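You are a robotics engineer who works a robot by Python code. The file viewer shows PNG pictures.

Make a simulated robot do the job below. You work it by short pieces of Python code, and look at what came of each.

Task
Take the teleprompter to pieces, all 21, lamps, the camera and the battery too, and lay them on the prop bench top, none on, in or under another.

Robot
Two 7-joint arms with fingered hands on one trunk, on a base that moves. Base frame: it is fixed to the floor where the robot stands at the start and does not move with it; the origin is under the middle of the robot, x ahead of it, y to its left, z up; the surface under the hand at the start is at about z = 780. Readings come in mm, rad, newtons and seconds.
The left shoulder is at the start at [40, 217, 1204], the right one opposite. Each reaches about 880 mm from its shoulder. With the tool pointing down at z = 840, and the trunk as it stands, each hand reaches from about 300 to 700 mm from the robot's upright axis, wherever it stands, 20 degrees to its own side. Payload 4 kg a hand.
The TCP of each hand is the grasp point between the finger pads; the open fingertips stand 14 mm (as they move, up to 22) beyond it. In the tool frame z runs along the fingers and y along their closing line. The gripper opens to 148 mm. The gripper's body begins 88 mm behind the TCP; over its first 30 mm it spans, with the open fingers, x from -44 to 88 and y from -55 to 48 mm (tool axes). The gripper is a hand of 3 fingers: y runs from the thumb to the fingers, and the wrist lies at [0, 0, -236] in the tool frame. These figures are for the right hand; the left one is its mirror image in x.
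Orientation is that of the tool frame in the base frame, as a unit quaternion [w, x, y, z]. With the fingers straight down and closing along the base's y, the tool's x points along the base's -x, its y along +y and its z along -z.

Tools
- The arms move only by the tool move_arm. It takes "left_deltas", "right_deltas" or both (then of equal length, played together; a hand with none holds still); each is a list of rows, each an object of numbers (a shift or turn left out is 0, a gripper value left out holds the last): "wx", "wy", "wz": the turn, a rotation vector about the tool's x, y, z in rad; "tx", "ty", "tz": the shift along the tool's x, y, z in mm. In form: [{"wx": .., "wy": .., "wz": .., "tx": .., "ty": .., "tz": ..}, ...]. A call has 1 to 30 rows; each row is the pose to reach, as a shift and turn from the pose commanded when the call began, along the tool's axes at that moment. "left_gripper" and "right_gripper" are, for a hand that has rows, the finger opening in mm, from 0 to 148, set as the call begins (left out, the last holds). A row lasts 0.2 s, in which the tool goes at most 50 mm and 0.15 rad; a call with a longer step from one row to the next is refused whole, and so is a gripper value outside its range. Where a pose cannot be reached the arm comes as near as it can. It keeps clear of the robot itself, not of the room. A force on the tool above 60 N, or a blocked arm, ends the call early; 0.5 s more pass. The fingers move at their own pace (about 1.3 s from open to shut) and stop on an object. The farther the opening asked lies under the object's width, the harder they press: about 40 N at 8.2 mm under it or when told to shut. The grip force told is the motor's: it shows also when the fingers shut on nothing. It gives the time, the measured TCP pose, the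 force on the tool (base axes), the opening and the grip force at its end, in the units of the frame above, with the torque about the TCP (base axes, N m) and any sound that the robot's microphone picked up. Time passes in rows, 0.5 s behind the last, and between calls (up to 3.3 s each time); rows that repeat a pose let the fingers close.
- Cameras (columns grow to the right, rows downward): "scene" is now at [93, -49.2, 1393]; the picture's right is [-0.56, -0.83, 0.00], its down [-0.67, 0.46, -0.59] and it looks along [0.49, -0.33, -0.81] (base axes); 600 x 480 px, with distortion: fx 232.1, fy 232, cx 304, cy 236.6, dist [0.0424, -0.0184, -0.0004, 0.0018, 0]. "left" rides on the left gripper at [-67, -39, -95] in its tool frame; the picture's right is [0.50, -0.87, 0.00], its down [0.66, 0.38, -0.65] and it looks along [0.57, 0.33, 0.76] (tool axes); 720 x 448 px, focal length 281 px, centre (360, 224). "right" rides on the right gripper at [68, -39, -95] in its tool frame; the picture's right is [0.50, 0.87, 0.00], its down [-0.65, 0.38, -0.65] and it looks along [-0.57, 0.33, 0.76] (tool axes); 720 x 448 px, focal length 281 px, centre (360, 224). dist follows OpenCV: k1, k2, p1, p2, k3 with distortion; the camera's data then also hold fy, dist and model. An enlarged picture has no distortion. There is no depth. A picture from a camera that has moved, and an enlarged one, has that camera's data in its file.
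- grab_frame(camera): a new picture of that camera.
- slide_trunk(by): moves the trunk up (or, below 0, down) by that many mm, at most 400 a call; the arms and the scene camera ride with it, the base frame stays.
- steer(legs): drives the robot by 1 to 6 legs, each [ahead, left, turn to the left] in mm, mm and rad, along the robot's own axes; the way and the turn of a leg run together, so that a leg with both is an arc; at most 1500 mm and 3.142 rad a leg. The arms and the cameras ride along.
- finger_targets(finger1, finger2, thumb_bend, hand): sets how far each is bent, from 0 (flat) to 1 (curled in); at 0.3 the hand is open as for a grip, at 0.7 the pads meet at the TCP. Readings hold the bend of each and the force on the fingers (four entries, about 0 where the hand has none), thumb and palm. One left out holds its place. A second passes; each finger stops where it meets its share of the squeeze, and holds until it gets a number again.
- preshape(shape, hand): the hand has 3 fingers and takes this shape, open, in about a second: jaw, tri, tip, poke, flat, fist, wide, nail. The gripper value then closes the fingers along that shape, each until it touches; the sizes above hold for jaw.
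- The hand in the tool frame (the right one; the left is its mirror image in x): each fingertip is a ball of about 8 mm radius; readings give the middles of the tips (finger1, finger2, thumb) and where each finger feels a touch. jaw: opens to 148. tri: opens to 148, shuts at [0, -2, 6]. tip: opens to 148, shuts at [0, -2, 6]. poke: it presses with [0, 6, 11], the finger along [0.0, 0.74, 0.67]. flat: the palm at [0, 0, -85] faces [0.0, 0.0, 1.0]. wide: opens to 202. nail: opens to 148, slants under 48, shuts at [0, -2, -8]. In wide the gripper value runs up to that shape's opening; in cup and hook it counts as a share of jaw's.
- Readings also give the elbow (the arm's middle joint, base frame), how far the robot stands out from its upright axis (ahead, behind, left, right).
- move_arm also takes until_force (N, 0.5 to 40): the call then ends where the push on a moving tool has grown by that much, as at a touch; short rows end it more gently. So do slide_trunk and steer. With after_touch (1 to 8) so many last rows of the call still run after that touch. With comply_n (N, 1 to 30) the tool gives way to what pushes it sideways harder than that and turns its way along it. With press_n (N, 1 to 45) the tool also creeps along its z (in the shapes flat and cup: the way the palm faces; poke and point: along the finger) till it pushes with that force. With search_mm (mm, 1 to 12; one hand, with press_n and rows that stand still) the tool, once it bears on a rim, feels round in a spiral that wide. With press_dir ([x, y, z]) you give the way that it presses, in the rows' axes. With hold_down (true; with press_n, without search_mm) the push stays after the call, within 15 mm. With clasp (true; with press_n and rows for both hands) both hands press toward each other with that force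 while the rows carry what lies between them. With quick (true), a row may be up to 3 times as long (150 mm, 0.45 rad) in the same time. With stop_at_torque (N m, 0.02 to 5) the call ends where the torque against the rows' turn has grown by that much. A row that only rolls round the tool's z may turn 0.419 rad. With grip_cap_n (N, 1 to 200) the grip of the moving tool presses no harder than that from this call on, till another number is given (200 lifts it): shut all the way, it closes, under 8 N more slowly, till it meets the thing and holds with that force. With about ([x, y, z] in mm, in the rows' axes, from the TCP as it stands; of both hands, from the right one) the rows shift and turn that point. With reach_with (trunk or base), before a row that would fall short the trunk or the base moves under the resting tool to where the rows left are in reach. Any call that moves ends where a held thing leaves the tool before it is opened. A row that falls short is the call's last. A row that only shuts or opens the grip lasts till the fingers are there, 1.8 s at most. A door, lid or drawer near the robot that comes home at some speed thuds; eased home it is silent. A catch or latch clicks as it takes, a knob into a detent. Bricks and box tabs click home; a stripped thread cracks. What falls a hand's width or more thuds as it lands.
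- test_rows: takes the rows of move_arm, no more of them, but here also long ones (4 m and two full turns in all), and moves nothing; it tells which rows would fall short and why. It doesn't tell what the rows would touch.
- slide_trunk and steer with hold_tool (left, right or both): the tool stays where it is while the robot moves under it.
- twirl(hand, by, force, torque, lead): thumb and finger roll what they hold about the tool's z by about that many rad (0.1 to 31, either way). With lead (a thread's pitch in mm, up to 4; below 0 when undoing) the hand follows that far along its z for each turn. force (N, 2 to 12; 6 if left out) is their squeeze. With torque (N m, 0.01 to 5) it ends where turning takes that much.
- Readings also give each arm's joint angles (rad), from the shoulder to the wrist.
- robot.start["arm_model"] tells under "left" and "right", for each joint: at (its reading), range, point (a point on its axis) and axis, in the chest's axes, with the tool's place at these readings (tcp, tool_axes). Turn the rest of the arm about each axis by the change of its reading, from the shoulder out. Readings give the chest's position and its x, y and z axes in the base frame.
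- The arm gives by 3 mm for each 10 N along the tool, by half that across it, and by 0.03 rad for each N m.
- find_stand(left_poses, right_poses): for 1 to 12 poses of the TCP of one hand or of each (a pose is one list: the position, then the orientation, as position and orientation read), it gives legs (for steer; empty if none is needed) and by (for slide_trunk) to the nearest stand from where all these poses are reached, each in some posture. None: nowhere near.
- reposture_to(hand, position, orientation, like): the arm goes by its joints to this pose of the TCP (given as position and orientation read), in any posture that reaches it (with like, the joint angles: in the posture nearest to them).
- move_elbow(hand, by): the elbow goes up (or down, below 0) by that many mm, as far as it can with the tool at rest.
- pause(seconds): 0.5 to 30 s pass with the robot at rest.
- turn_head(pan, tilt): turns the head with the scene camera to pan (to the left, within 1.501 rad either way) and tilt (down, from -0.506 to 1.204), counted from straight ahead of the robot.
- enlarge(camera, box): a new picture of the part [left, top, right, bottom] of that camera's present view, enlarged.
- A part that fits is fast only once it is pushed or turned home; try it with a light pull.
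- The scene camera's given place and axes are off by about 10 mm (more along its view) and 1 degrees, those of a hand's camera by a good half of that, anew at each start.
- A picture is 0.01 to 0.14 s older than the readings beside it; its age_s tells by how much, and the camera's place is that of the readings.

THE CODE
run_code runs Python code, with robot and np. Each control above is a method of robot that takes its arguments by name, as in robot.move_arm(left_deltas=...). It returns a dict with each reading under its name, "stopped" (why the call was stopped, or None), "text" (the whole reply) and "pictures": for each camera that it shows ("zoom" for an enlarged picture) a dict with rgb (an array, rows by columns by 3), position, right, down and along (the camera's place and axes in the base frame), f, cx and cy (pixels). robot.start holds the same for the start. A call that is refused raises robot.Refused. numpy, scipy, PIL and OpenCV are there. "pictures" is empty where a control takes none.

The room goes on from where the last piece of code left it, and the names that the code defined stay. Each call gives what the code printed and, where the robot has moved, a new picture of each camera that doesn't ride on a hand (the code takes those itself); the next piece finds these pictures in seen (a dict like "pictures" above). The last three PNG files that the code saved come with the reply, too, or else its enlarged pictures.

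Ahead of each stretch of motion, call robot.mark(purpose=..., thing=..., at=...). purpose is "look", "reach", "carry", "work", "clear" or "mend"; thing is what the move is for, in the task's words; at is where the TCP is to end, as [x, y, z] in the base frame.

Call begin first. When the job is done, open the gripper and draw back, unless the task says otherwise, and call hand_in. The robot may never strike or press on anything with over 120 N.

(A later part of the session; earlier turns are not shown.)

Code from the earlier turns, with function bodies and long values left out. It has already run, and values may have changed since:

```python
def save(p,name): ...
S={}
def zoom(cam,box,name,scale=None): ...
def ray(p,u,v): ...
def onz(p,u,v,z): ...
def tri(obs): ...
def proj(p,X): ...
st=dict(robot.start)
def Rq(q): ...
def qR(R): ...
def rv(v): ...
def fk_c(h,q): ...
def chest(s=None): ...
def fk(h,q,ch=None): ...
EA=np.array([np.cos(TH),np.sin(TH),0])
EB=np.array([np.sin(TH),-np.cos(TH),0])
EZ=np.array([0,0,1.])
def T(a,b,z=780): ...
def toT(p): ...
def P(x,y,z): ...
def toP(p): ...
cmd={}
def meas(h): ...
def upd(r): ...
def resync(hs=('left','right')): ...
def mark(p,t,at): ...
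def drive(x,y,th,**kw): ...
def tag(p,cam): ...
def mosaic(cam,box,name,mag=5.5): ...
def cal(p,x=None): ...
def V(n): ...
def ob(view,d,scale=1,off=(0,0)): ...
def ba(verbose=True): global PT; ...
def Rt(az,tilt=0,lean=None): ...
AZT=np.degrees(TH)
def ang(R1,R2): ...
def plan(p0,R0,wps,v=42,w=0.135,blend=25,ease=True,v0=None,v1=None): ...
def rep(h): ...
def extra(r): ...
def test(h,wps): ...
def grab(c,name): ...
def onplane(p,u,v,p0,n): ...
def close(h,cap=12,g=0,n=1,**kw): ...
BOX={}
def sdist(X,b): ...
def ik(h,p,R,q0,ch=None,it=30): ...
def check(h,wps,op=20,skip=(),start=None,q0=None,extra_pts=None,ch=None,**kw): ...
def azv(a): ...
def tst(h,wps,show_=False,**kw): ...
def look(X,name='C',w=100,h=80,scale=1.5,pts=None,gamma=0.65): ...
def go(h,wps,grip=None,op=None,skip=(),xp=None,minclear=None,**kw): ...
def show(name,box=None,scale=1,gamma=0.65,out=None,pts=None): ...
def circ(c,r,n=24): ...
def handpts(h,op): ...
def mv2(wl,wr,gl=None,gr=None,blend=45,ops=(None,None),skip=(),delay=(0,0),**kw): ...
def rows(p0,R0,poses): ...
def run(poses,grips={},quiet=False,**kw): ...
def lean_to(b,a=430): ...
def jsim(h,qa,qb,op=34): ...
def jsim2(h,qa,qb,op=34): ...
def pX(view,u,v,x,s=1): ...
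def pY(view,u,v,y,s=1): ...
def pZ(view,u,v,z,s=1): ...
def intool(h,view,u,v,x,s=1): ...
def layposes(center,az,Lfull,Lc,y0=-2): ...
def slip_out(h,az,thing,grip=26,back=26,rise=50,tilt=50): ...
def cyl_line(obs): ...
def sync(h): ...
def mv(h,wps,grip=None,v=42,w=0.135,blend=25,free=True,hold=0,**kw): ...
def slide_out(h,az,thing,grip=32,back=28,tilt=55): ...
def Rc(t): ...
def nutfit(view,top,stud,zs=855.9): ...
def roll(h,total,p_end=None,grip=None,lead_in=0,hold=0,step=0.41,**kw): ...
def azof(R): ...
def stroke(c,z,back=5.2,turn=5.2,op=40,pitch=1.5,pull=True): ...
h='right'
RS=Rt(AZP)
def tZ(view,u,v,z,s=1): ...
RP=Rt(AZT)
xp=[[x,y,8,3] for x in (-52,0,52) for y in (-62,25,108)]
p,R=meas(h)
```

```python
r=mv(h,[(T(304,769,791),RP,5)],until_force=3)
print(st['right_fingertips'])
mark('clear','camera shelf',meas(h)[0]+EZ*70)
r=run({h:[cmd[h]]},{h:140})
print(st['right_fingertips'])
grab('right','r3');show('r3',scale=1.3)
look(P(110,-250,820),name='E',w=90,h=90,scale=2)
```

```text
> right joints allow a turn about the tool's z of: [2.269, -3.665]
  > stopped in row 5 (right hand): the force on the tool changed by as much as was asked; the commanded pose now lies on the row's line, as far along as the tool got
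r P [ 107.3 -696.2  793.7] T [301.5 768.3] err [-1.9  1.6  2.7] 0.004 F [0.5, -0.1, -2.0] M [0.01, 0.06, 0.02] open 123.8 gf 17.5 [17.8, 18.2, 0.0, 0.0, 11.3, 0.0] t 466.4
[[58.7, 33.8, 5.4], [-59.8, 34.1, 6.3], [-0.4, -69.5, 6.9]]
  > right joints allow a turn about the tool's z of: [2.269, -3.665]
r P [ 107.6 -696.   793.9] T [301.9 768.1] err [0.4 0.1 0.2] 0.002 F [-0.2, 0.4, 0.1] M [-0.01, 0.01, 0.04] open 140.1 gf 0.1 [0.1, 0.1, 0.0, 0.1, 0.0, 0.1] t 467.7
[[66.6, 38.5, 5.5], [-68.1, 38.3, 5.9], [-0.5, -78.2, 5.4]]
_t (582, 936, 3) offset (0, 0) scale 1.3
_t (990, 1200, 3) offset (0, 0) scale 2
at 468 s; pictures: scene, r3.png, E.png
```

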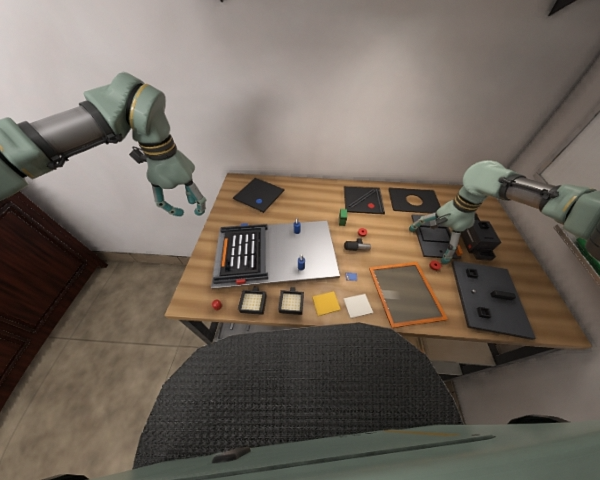

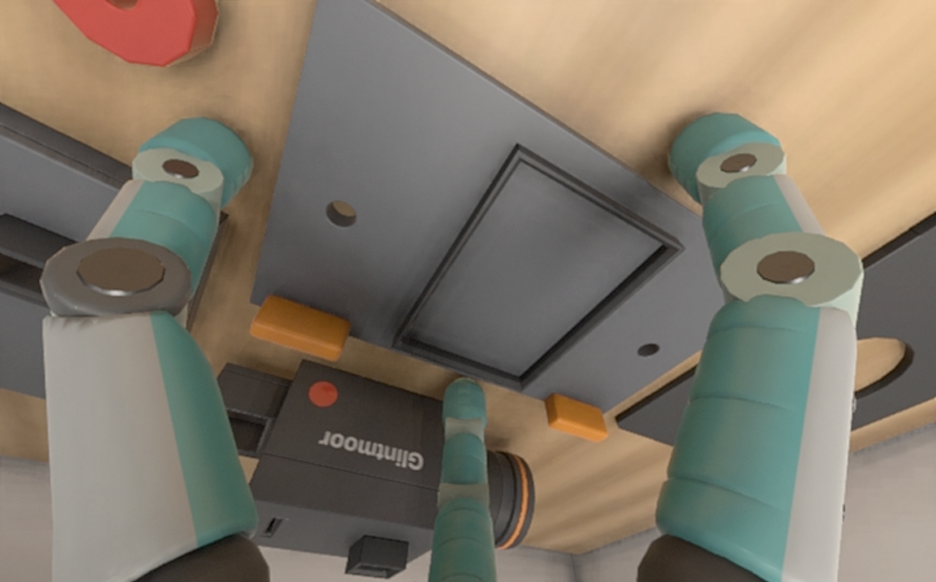

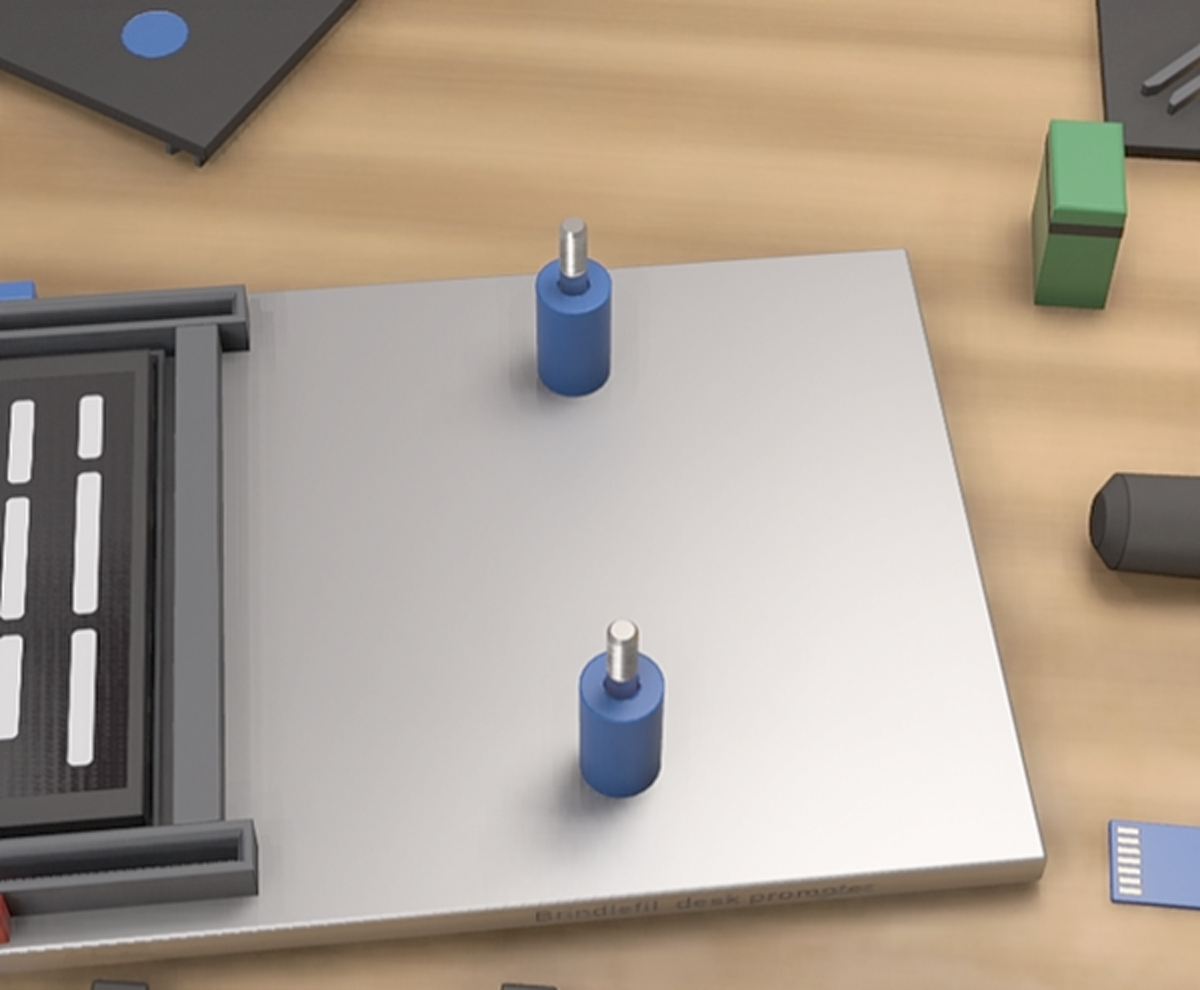

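```python
BOX['shelf']=('T',[236,712,780],[414,824,803])
for uv in [(622,631),(573,227)]: print('stud',pZ('E',*uv,855.5,2))
for z in (829,831,833):
    print(z,[pZ('E',*uv,z,2).tolist() for uv in [(580,686),(664,686),(622,721),(536,289),(612,289),(574,321)]])
print([pZ('E',*uv,794,2).tolist() for uv in [(620,796),(574,396)]])
grab('left','l6');show('l6',box=[330,220,600,400],scale=4)
```

```text
stud [  43.1 -249.9  855.5]
stud [ 178.9 -249.1  855.5]
829 [[44.80073612280587, -239.50697841619663, 829.0], [42.85151839391041, -260.8912972177501, 829.0], [33.44637184876042, -249.20024850255686, 829.0], [179.9929294514419, -238.3776468240038, 829.0], [178.10236421422505, -260.1744348029358, 829.0], [166.9882324229698, -248.25676591397402, 829.0]]
831 [[43.539919380326324, -239.40586054400322, 831.0], [41.597716777095656, -260.7132183773561, 831.0], [32.226418828709505, -249.064245093078, 831.0], [178.245563561043, -238.28059335309254, 831.0], [176.3618023624515, -259.99893591030747, 831.0], [165.28766971034585, -248.1241580456004, 831.0]]
833 [[42.27910263784674, -239.3047426718099, 833.0], [40.34391516028089, -260.53513953696216, 833.0], [31.00646580865865, -248.9282416835992, 833.0], [176.49819767064403, -238.18353988218138, 833.0], [174.62124051067795, -259.8234370176791, 833.0], [163.58710699772192, -247.9915501772268, 833.0]]
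[[31.916461455564182, -248.85746459125406, 794.0], [167.69774784333168, -248.1314553947359, 794.0]]
_t (720, 1080, 3) offset (330, 220) scale 4
at 468 s; pictures: l6.png
```

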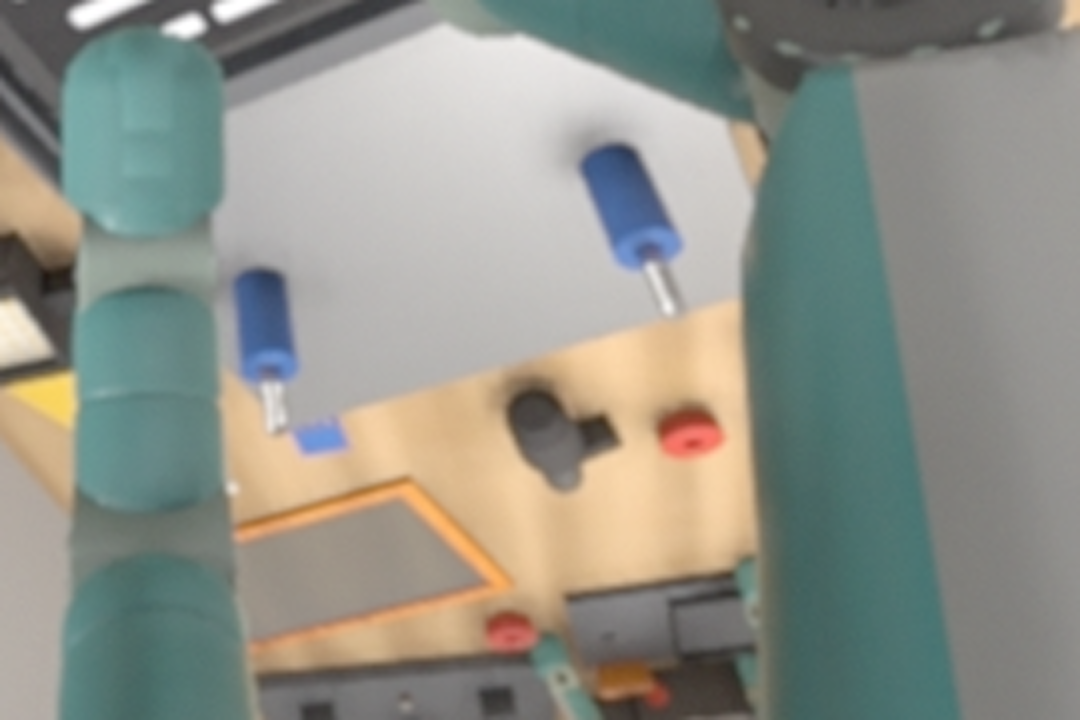

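```python
p,R=meas(h)
mark('clear','camera shelf',T(298,755,850))
go(h,[(p+EZ*28,RP,28),(T(298,757,850),RP)],skip=('shelf','table'),blend=12)
g=P(42.7,-250,828.5)
mark('reach','spacer',g)
go(h,[(T(230,560,900),Rt(AZT+3)),(P(42.7,-256,900),RS),(P(42.7,-250,862),RS,25)],grip=46,op=60,blend=35)
grab('right','r3');show('r3',scale=1.6)
```

```text
3 rows; ik err 0.1 q [1.39, 0.98, -1.67, 1.21, 2.02, -1.54, 0.86] elbowT [  40.9  835.7 1161.9]
  roof -3 row 0 [0.0, -77.0, -3.0]
  camera 10 row 0 [-68.0, 39.0, 6.0]
  nut2 12 row 0 [0.0, -78.0, 6.0]
  > right joints allow a turn about the tool's z of: [2.443, -3.84]
r P [ 109.7 -686.3  850. ] T [302.3 758.2] err [ 3.4 -2.9 -0. ] 0.002 F [0.4, 0.4, -0.5] M [0.0, 0.0, -0.01] open 140.8 gf 0.0 [0.0, 0.0, 0.0, 0.0, 0.0, 0.0] t 468.8
  q [1.389, 0.986, -1.663, 1.225, 2.011, -1.548, 0.874] elbowT [  40.3  839.4 1163.6]
14 rows; ik err 0.1 q [1.48, 0.3, -1.8, 1.69, 1.92, -1.58, 1.88] elbowT [ 135.7  608.5 1168.5]
  sp1 14 row 12 [33.0, 19.0, 6.0]
  > right joints allow a turn about the tool's z of: [1.222, -5.411]
r P [  42.1 -251.3  860.9] T [162.1 340.8] err [-0.9 -1.1 -1.1] 0.006 F [-0.4, 0.5, 0.3] M [-0.02, 0.02, -0.03] open 45.5 gf 0.0 [0.0, 0.1, 0.1, 0.1, 0.1, 0.1] t 472.9
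  q [1.494, 0.295, -1.826, 1.707, 1.906, -1.56, 1.904] elbowT [ 135.4  609.1 1177.1]
_t (717, 1152, 3) offset (0, 0) scale 1.6
at 473 s; pictures: scene, r3.png
```

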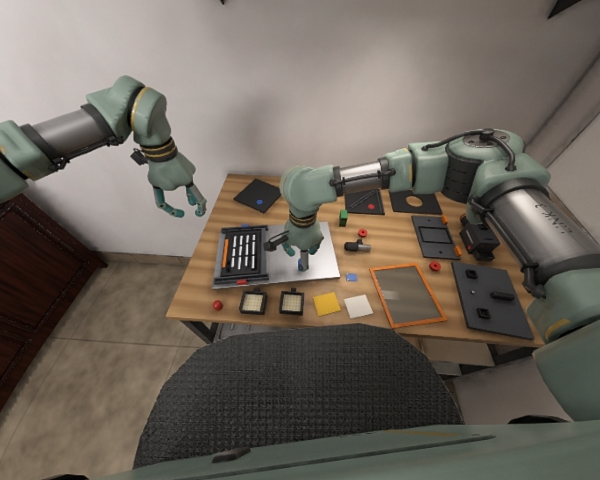

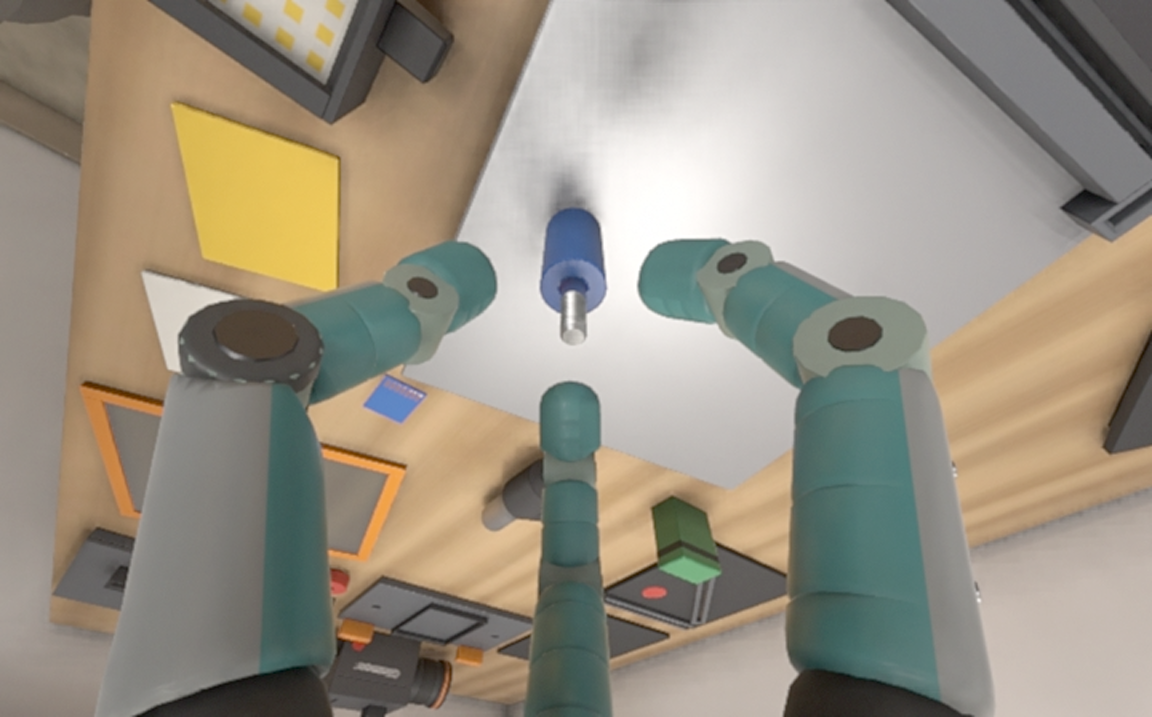

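```python
c=pZ('r3',573,337,855.5,1.6);c2=pZ('r3',573,287,831,1.6);print(c,c2)
g=P(42.8,-249.9,828.5)
assert np.hypot(c[0]-42.8,c[1]+249.9)<2
mv(h,[(g,RS,14)])
close(h,10)
print(st.get('right_touch'))
mark('carry','spacer',T(197,500,815))
p,R=meas(h)
r=mv(h,[(p+EZ*16,cmd[h][1],5)],until_force=10)
grab('right','r3');show('r3',scale=1.3)
```

```text
[  43.8 -250.   855.5] [  43.3 -249.2  831. ]
  > right joints allow a turn about the tool's z of: [1.222, -5.061]
r P [  42.8 -247.9  828.8] T [162.2 337.4] err [0.5 2.  0.3] 0.009 F [0.2, 0.0, -0.3] M [0.03, 0.0, 0.03] open 45.5 gf 0.0 [0.1, 0.1, 0.0, 0.0, 0.0, 0.0] t 474.1
  > right joints allow a turn about the tool's z of: [1.222, -5.061]
r P [  43.1 -248.   828.8] T [162.5 337.4] err [0.8 1.8 0.3] 0.009 F [0.6, -0.7, 0.8] M [0.02, -0.01, -0.02] open 18.5 gf 7.3 [4.6, 6.1, 0.0, 0.0, 4.5, 0.0] t 476.0
  tips [[12.7, 6.5, 5.0], [-14.5, 8.8, 6.4], [-0.4, -16.1, 4.5]] [0.66, 0.65, 0.65]
[[8.3, 5.5, 5.1], [-10.4, 6.9, 5.3], [-1.8, -11.1, 5.4]]
  > right joints allow a turn about the tool's z of: [1.222, -5.061]
r P [  42.6 -248.5  845.4] T [162.2 338. ] err [-0.6 -0.4  0.6] 0.004 F [-0.6, -1.3, -0.6] M [-0.04, -0.01, 0.0] open 18.2 gf 7.1 [6.8, 9.7, 0.1, 0.0, 6.8, 0.0] t 477.7
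_t (582, 936, 3) offset (0, 0) scale 1.3
at 478 s; pictures: scene, r3.png
```

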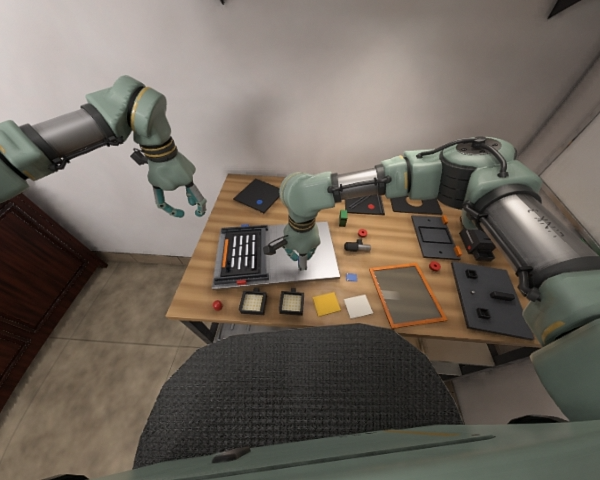

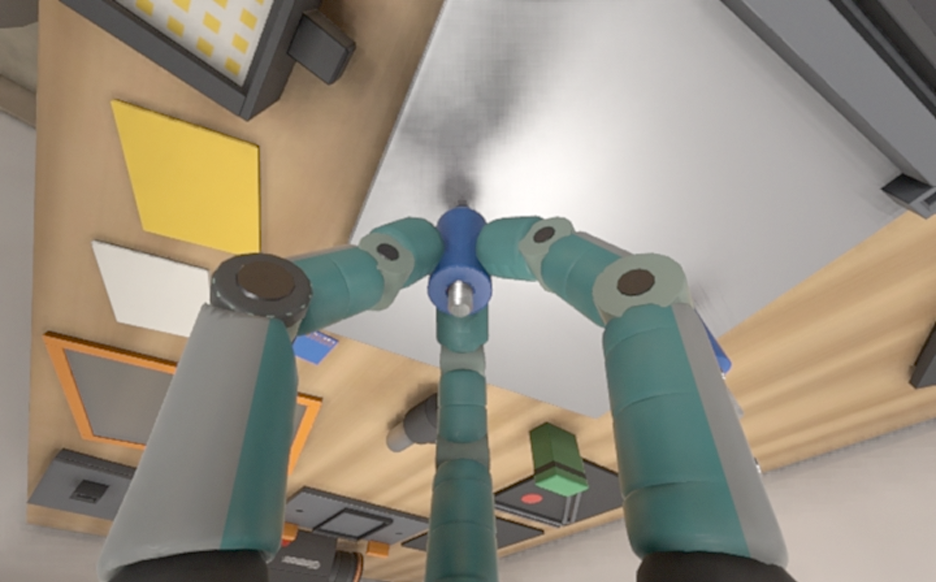

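```python
p,R=meas(h)
p0=P(42.7,-249.2,p[2])
xp=np.array([[0,0,z,11] for z in (5,15,25)])
go(h,[(np.r_[p0[:2],897],RS,14),(np.r_[p0[:2],908],RS,20),(T(196,480,895),RP),(T(196,500,860),RP),(T(196,500,824),RP,20)],xp=xp,skip=('sp1',),blend=10)
grab('right','r3');show('r3',scale=1.5)
```

```text
12 rows; ik err 0.3 q [1.41, 0.69, -1.83, 1.77, 1.79, -1.48, 1.73] elbowT [  99.3  744.7 1154.1]
  table 8 row 11 [0.0, 0.0, 25.0]
  mic 15 row 11 [19.0, 11.0, -1.0]
  card 23 row 11 [0.0, 0.0, 25.0]
  plate 24 row 0 [0.0, 0.0, 25.0]
  glass 27 row 11 [0.0, 0.0, 25.0]
  > right joints allow a turn about the tool's z of: [1.222, -4.887]
r P [  48.2 -413.1  823.1] T [195.5 499.3] err [-0.2  0.9 -0.9] 0.007 F [-0.2, -0.2, -0.5] M [0.01, 0.02, -0.04] open 18.1 gf 7.3 [4.9, 7.3, 0.0, 0.0, 5.3, 0.0] t 481.2
  q [1.375, 0.682, -1.812, 1.773, 1.765, -1.477, 1.744] elbowT [  95.6  746.3 1154.4]
_t (672, 1080, 3) offset (0, 0) scale 1.5
at 481 s; pictures: scene, r3.png
```

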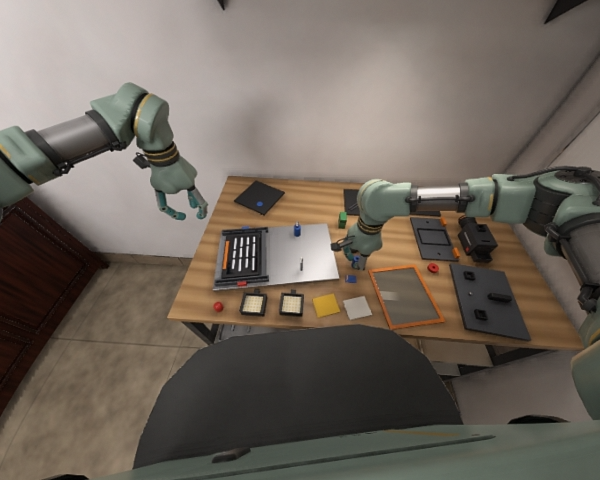

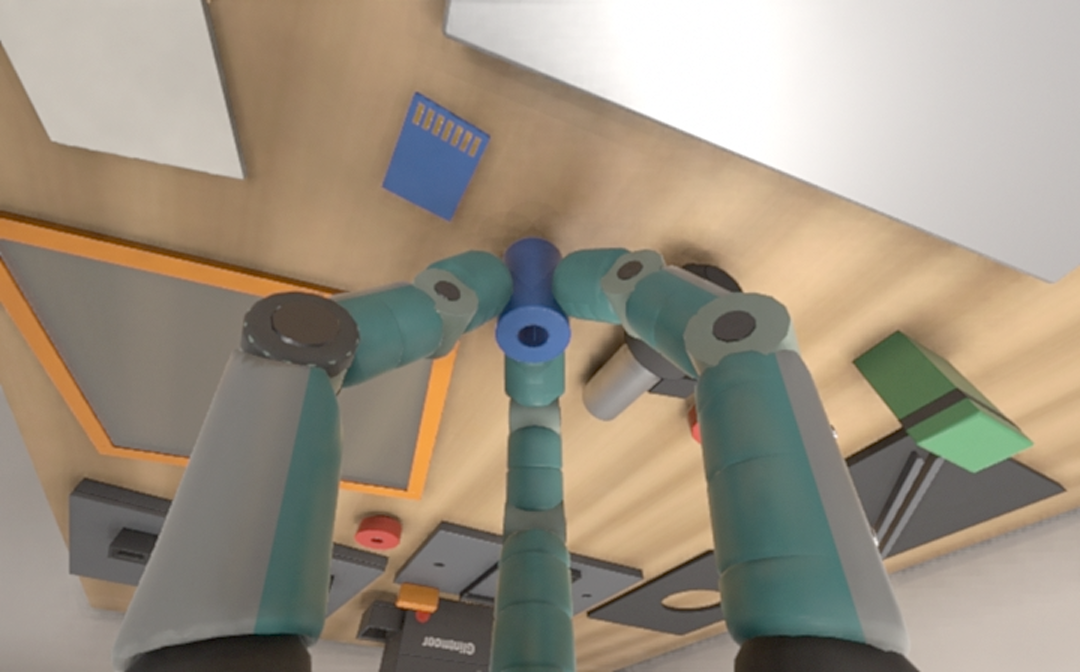

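```python
r=mv(h,[(T(195.5,499.5,811),RP,4)],until_force=2)
mark('clear','spacer',meas(h)[0]+EZ*50)
r=run({h:[cmd[h]]},{h:36})
grab('right','r3');show('r3',scale=1.3)
```

```text
> right joints allow a turn about the tool's z of: [1.222, -4.712]
  > stopped in row 5 (right hand): the force on the tool changed by as much as was asked; the commanded pose now lies on the row's line, as far along as the tool got
r P [  49.2 -411.7  812.1] T [196.2 497.7] err [1.4 1.3 1.1] 0.006 F [0.9, 0.6, 0.2] M [0.01, 0.03, 0.0] open 18.1 gf 8.1 [6.8, 8.9, 0.0, 0.0, 5.7, 0.0] t 483.0
  > right joints allow a turn about the tool's z of: [1.222, -4.712]
r P [  49.  -411.8  812.5] T [196.1 497.9] err [-0.2 -0.1  0.4] 0.002 F [-0.4, -0.8, -0.1] M [0.03, 0.01, 0.02] open 35.4 gf 0.1 [0.0, 0.0, 0.0, 0.1, 0.1, 0.1] t 484.1
_t (582, 936, 3) offset (0, 0) scale 1.3
at 484 s; pictures: scene, r3.png
```

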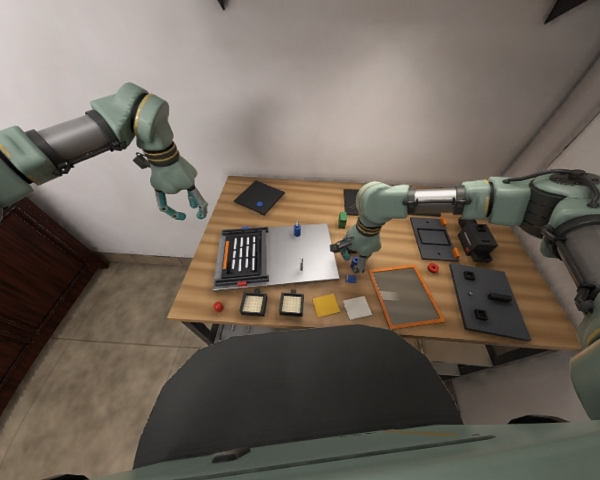

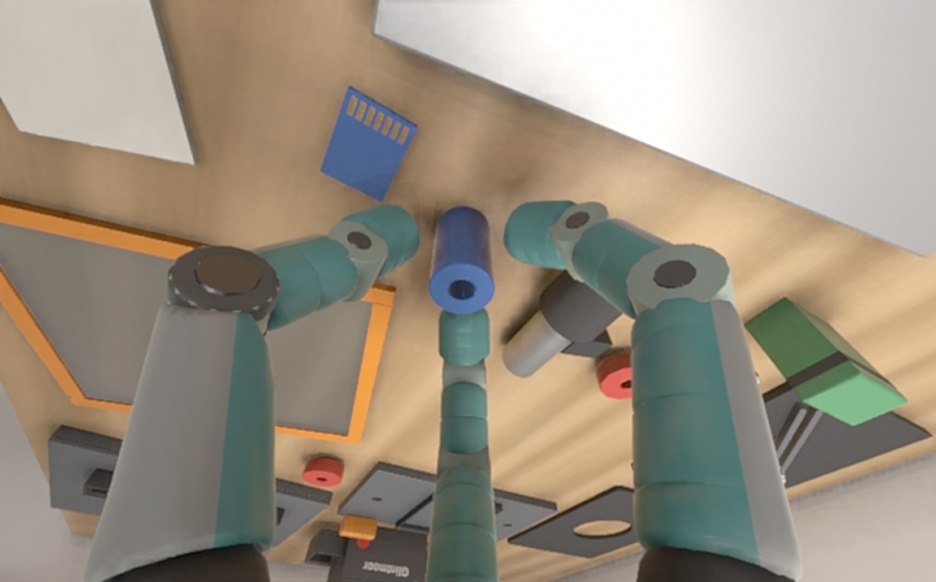

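```python
BOX['spA']=('T',[185,487,780],[207,509,817]);BOX['sp1']=('P',[39,-254,794],[47,-246,856])
g=P(178.3,-249,828.5)
p,R=meas(h)
mark('reach','spacer',g)
wps=[(p+EZ*36,RP,18),(T(215,470,885),RP),(P(178.3,-255,895),RS),(P(178.3,-249,856),RS,22)]
print(tst(h,wps+[(g,RS)]))
go(h,wps,grip=40,blend=22,skip=('spA',))
grab('right','r3');show('r3',scale=1.6)
```

```text
every row is in reach
11 rows; ik err 0.1 q [1.4, 0.08, -1.7, 0.9, 2.01, -1.61, 1.32] elbowT [ 126.5  529.  1153.9]
  sp2 5 row 9 [24.0, 14.0, 6.0]
  mic 8 row 0 [-28.0, 16.0, -2.0]
  card 21 row 0 [0.0, -28.0, 6.0]
  glass 22 row 0 [-24.0, 14.0, 6.0]
  table 24 row 0 [-24.0, 14.0, 6.0]
  plate 28 row 0 [24.0, 14.0, 6.0]
  > right joints allow a turn about the tool's z of: [1.745, -4.363]
r P [ 177.1 -249.7  857.3] T [294.9 316.5] err [-1.3 -0.4  1.3] 0.005 F [-0.4, -0.5, 0.4] M [-0.02, 0.0, 0.02] open 38.3 gf 0.1 [0.0, 0.0, 0.0, 0.0, 0.0, 0.0] t 487.8
  q [1.41, 0.099, -1.709, 0.962, 2.0, -1.613, 1.361] elbowT [ 131.   538.2 1157.2]
_t (717, 1152, 3) offset (0, 0) scale 1.6
at 488 s; pictures: scene, r3.png
```

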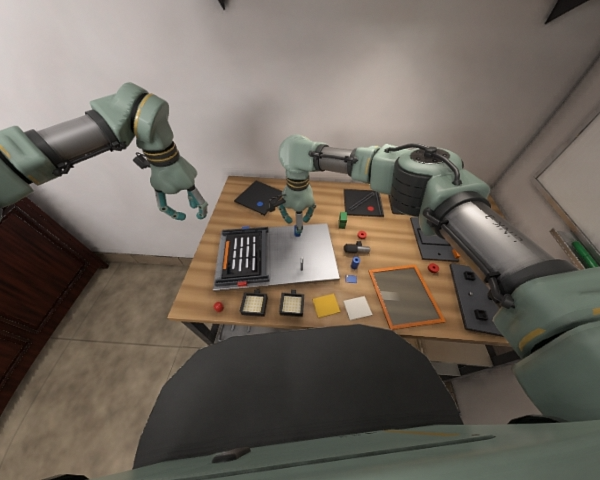

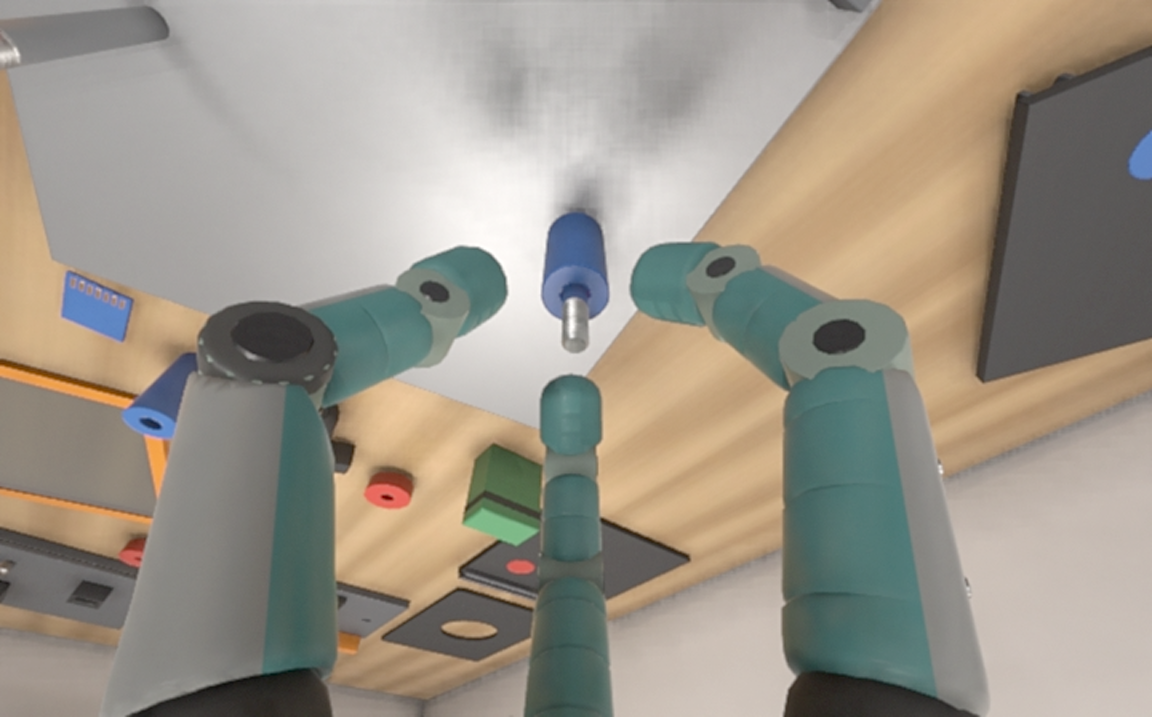

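```python
c=pZ('r3',575,346,855.5,1.6);c2=pZ('r3',576,293,831,1.6);print(c,c2)
g=P(178.4,-249.2,829)
assert np.hypot(c[0]-178.4,c[1]+249.2)<2.5
mv(h,[(g,RS,14)])
close(h,10)
print(st.get('right_touch'))
mark('carry','spacer',T(305,478,815))
p,R=meas(h)
r=mv(h,[(p+EZ*16,cmd[h][1],5)],until_force=10)
grab('right','r3');show('r3',scale=1.3)
```

```text
[ 180.  -248.7  855.5] [ 179.7 -247.5  831. ]
  > right joints allow a turn about the tool's z of: [1.745, -4.189]
r P [ 179.4 -250.6  829.2] T [297.4 317. ] err [ 0.6 -1.6  0.2] 0.005 F [0.0, -0.2, 0.1] M [0.01, 0.01, -0.01] open 38.3 gf 0.1 [0.0, 0.1, 0.1, 0.0, 0.0, 0.0] t 489.0
  > right joints allow a turn about the tool's z of: [1.745, -4.189]
r P [ 179.1 -250.3  828.7] T [296.9 316.7] err [ 0.3 -1.2 -0.3] 0.005 F [-1.3, 1.1, 0.4] M [0.03, 0.01, -0.01] open 15.2 gf 6.7 [9.5, 8.6, 0.1, 0.0, 9.1, 0.1] t 490.5
  tips [[13.6, 9.6, 5.6], [-12.7, 6.8, 5.5], [-0.2, -15.9, 6.2]] [0.65, 0.66, 0.66]
[[8.7, 5.8, 5.8], [-7.5, 5.1, 6.1], [0.8, -11.1, 6.2]]
  > right joints allow a turn about the tool's z of: [1.745, -4.363]
r P [ 180.1 -250.5  845.1] T [298.  316.8] err [ 1.  -0.5  0.4] 0.005 F [-1.3, 0.9, -1.1] M [0.03, 0.01, -0.03] open 15.8 gf 7.0 [7.7, 6.2, 0.0, 0.0, 7.3, 0.0] t 492.1
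_t (582, 936, 3) offset (0, 0) scale 1.3
at 492 s; pictures: scene, r3.png
```

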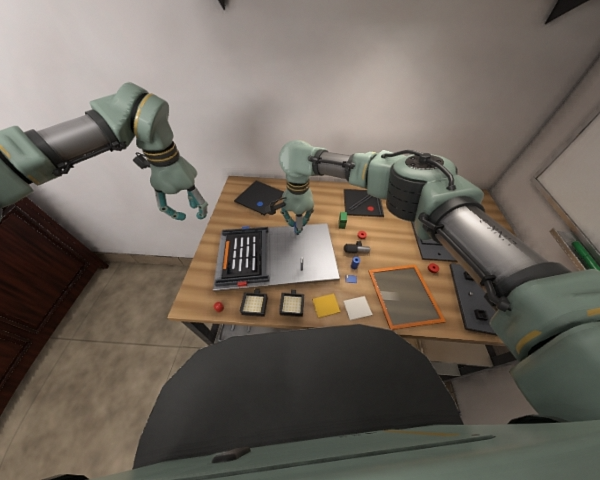

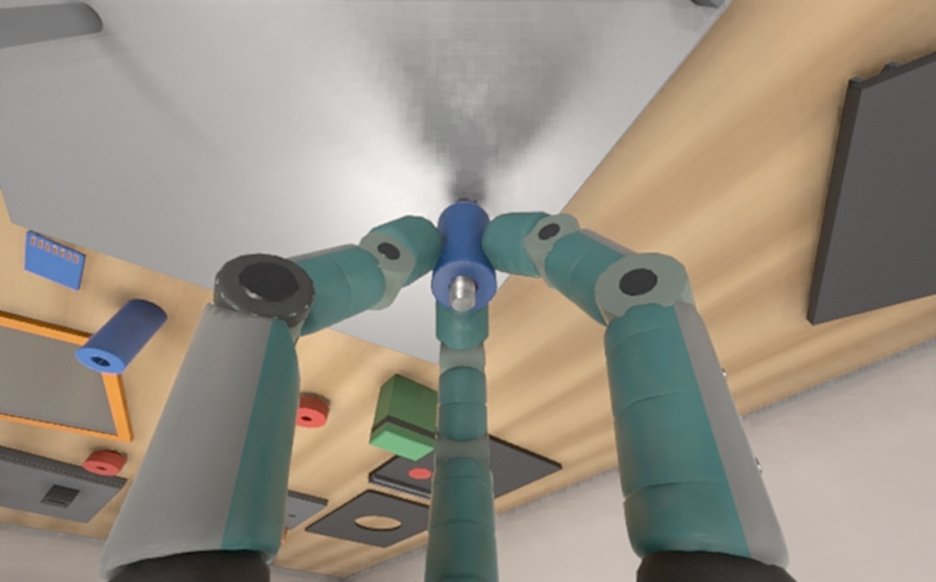

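```python
p,R=meas(h)
p0=P(179,-249.5,p[2])
go(h,[(np.r_[p0[:2],897],RS,14),(np.r_[p0[:2],908],RS,20),(T(303,462,895),RP),(T(304,479,860),RP),(T(304,479,823),RP,20)],xp=xp,skip=('sp2',),blend=10)
grab('right','r3');show('r3',scale=1.5)
```

```text
12 rows; ik err 0.2 q [1.34, 0.48, -1.7, 1.2, 1.91, -1.52, 1.37] elbowT [ 119.7  672.3 1141.3]
  table 7 row 11 [0.0, 0.0, 25.0]
  mic 13 row 11 [0.0, -21.0, -1.0]
  batt 17 row 11 [26.0, 15.0, -15.0]
  plate 24 row 0 [0.0, 0.0, 25.0]
  nut1 25 row 11 [-14.0, 8.0, 6.0]
  > right joints allow a turn about the tool's z of: [1.745, -4.363]
r P [ 158.8 -412.8  822.1] T [304.4 480.3] err [-0.2 -1.4 -0.9] 0.002 F [-0.2, 0.0, 0.0] M [-0.05, -0.04, -0.01] open 15.7 gf 7.4 [8.2, 6.6, 0.0, 0.1, 7.1, 0.0] t 495.9
  q [1.365, 0.485, -1.717, 1.234, 1.915, -1.522, 1.393] elbowT [ 119.9  680.3 1142.7]
_t (672, 1080, 3) offset (0, 0) scale 1.5
at 496 s; pictures: scene, r3.png
```

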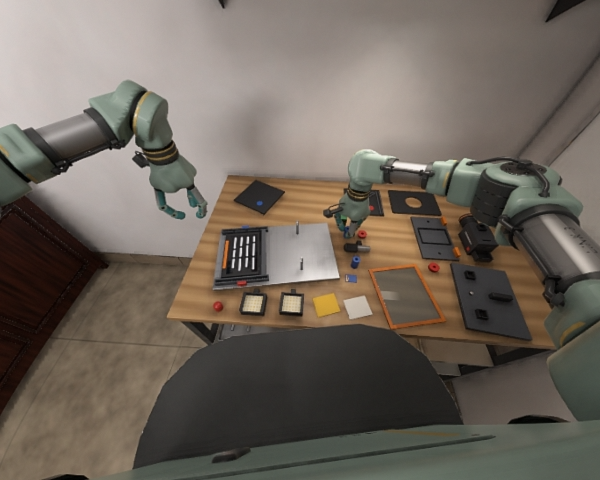

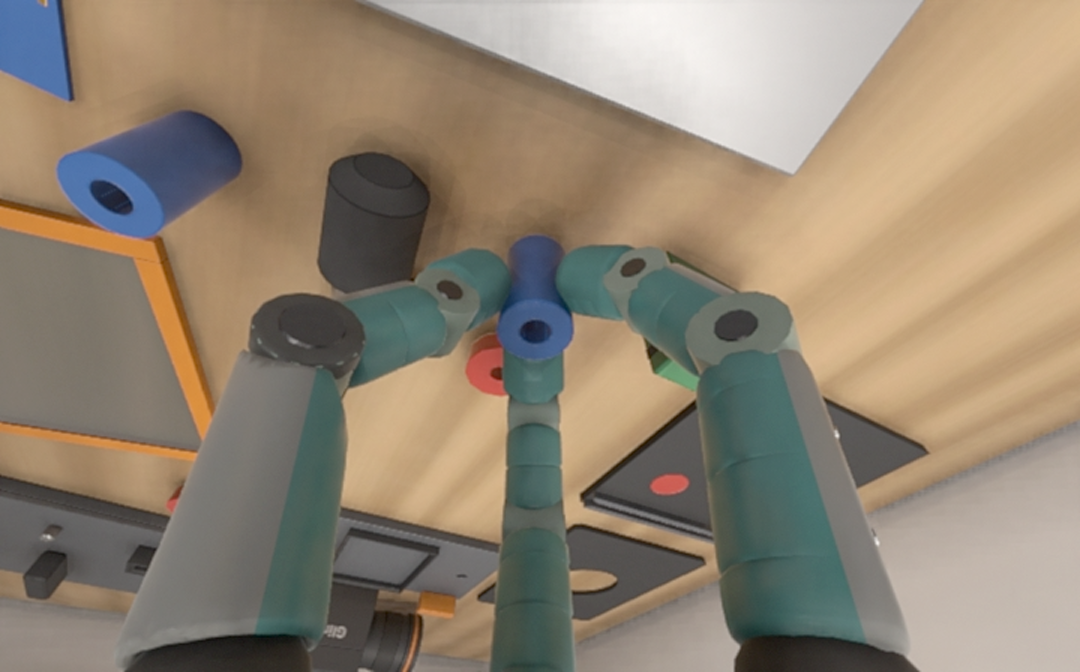

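```python
r=mv(h,[(T(304,480,810.5),RP,4)],until_force=2)
mark('clear','spacer',meas(h)[0]+EZ*50)
r=run({h:[cmd[h]]},{h:32})
BOX['spB']=('T',[293,469,780],[315,491,817]);BOX['sp2']=('P',[175,-253,794],[183,-245,856])
grab('right','r3');show('r3',scale=1.2)
look(P(107,-75,800),name='E',w=75,h=80,scale=2.2,gamma=0.5)
```

```text
> right joints allow a turn about the tool's z of: [1.745, -4.363]
  > stopped in row 5 (right hand): the force on the tool changed by as much as was asked; the commanded pose now lies on the row's line, as far along as the tool got
r P [ 157.4 -411.   812.4] T [302.8 478.8] err [-0.6  1.7  1.9] 0.002 F [0.1, 0.7, 0.5] M [0.01, 0.0, 0.0] open 15.8 gf 9.4 [10.0, 7.8, 0.0, 0.1, 8.9, 0.1] t 497.7
  > right joints allow a turn about the tool's z of: [1.745, -4.363]
r P [ 157.4 -411.3  812.7] T [302.8 479.1] err [-0.1 -0.3  0.3] 0.002 F [-0.2, 0.1, -1.0] M [0.01, -0.02, -0.04] open 30.2 gf 0.2 [0.0, 0.0, 0.0, 0.0, 0.0, 0.0] t 498.9
_t (538, 864, 3) offset (0, 0) scale 1.2
_t (1137, 1320, 3) offset (0, 0) scale 2.2
at 499 s; pictures: scene, r3.png, E.png
```

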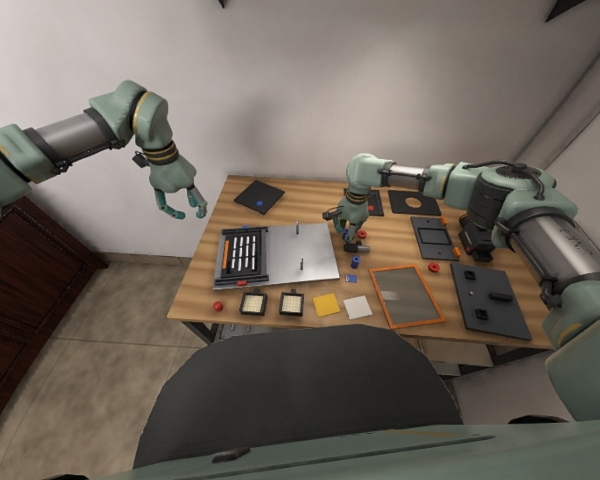

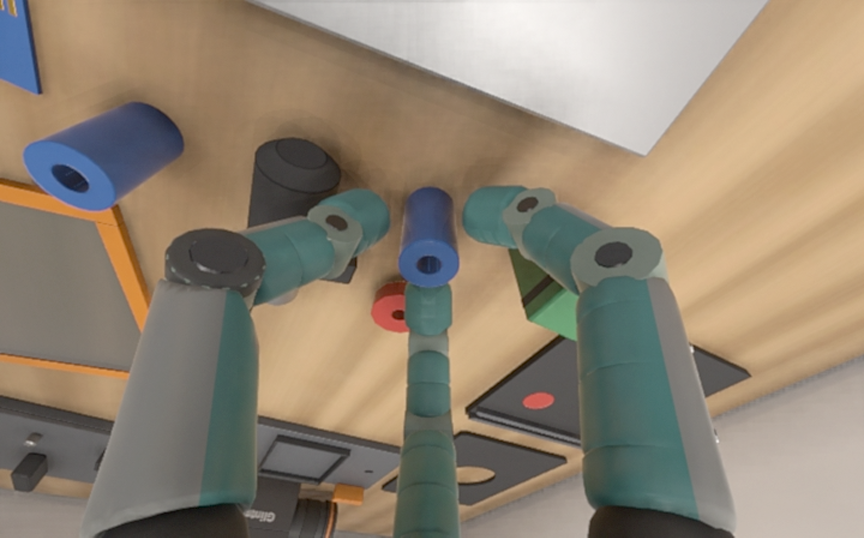

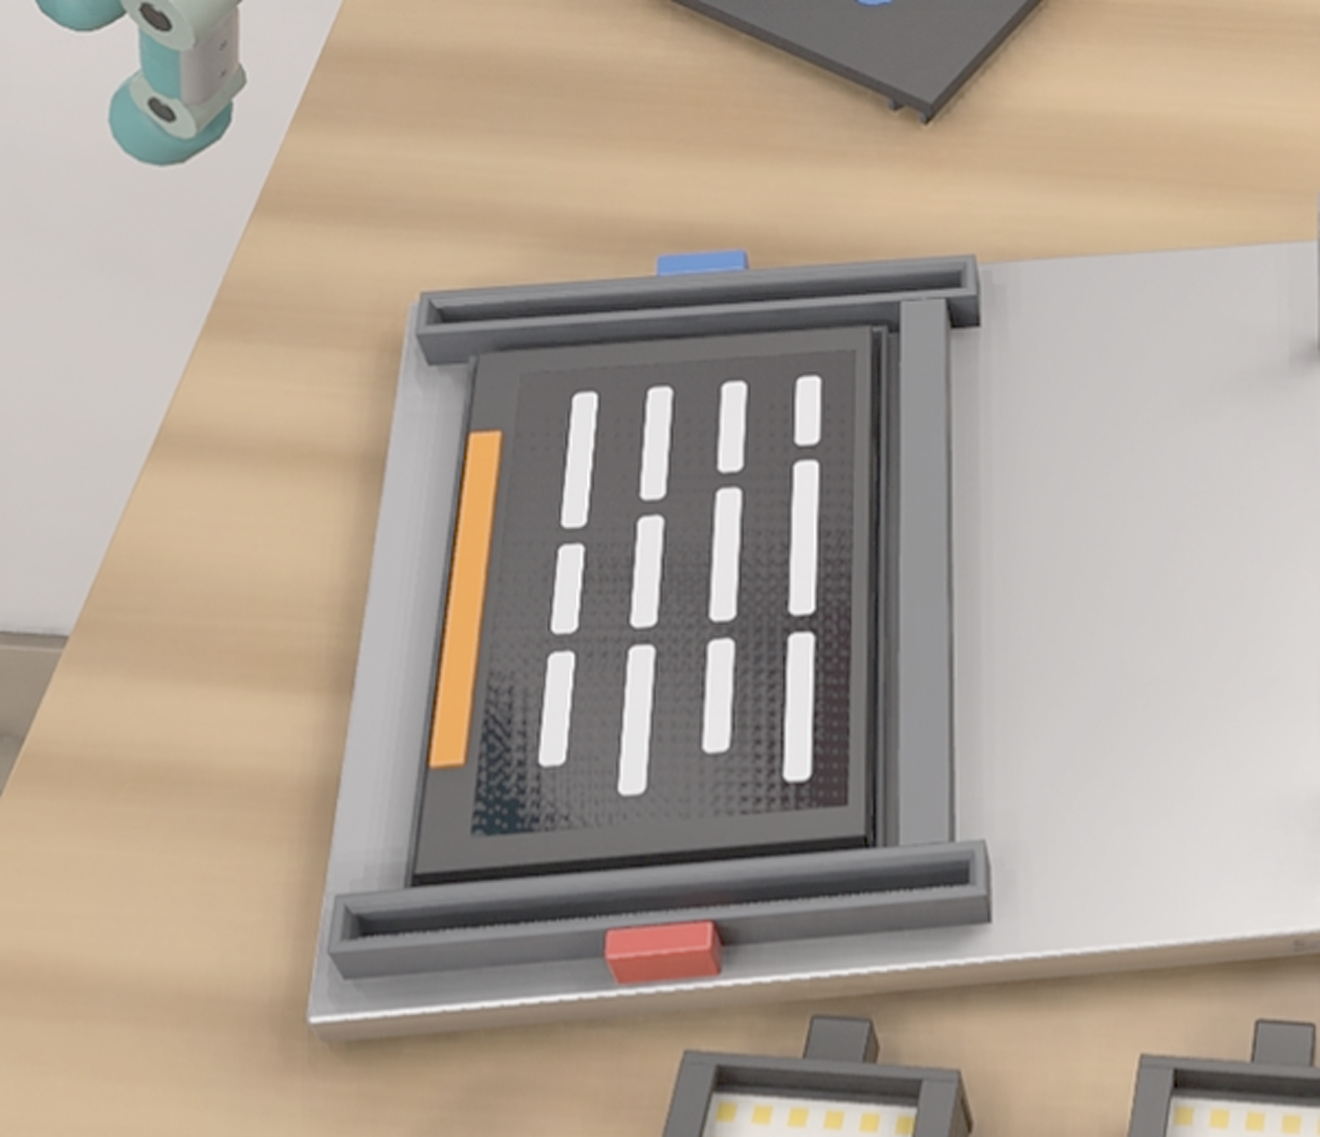

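```python
print(toP(V('l6')['position']))
mosaic('left',[290,60,500,270],'n1',mag=5.5);show('n1',scale=1.0,gamma=0.5)
print(list(S.keys()))
```

```text
[ 182.3   91.7 1058.2]
_t (1156, 1157, 3) offset (0, 0) scale 1.0
['z0', 'r0', 's1', 's2', 'sc0', 's3', 's4', 'l0', 'sc1', 'A', 'r1', 'l1', 'B', 'l2', 'C', 'l3', 'l4', 'scN', 'l5', '_t', 'l6', 'l7', 'l8', 'W', 'r2', 'r3', 'r4', 'l9', 'D', 'l10', 'l11', 'r5', 'r6', 'r7', 'l12', 'E', 'F', 'l13', 'r8', 'l14', 'r9', 'F1', 'n0', 'n1', 'r10', 't1', 't2', 't3']
at 499 s; pictures: n1.png
```

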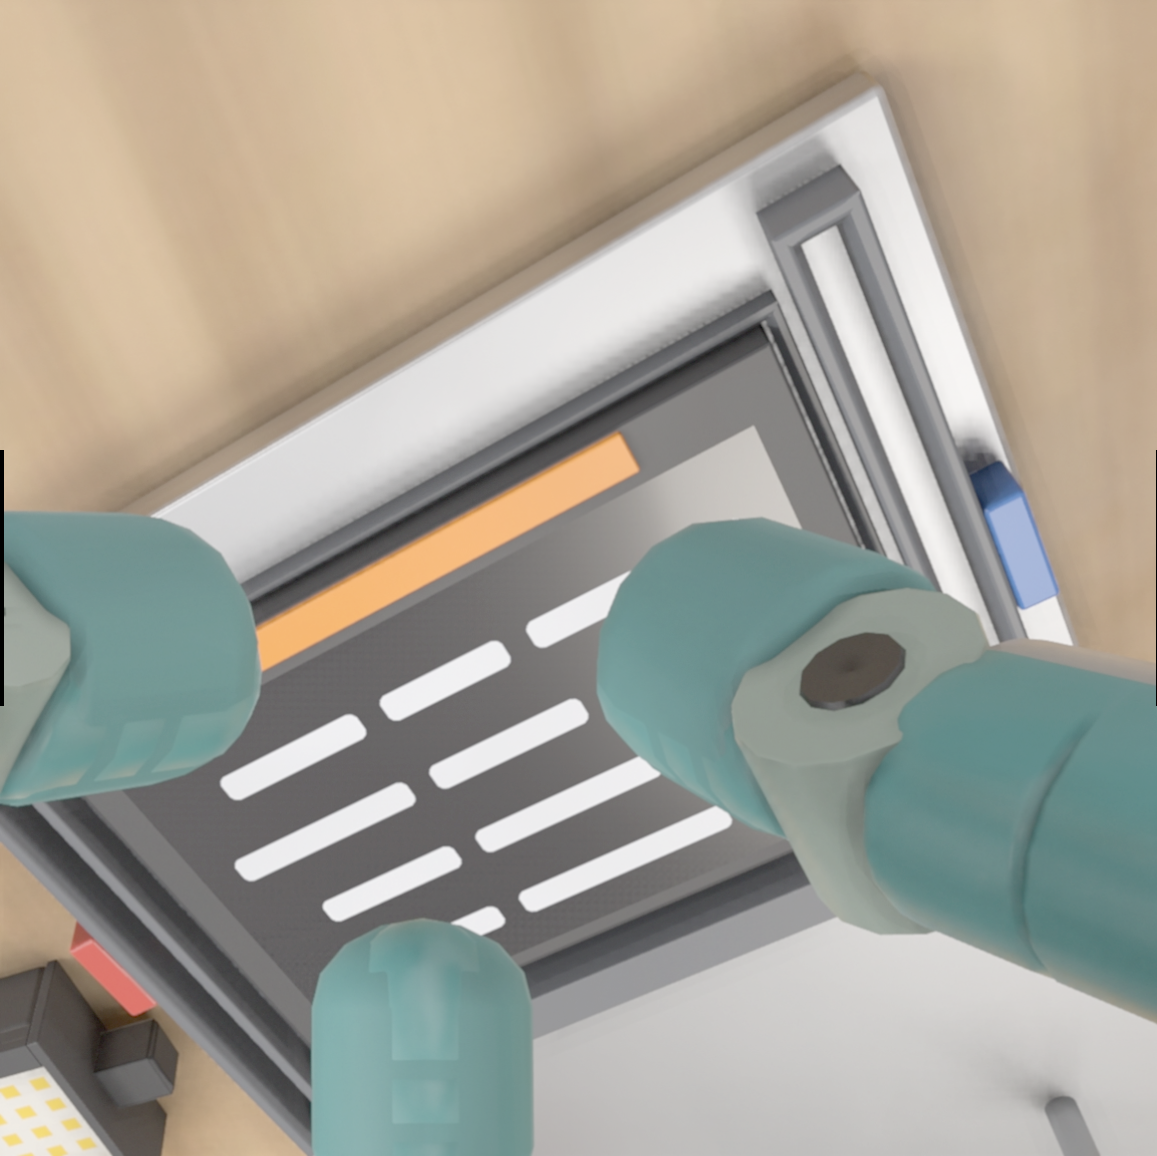

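```python
show('n1',box=[600,140,920,480],scale=3.2,gamma=0.45,out='a1')
show('E',box=[170,100,300,220],scale=8,gamma=0.45,out='a2')
show('E',box=[340,100,470,220],scale=8,gamma=0.45,out='a3')
```

```text
_t (1088, 1024, 3) offset (600, 140) scale 3.2
_t (960, 1040, 3) offset (170, 100) scale 8
_t (960, 1040, 3) offset (340, 100) scale 8
at 499 s; pictures: a1.png, a2.png, a3.png
```

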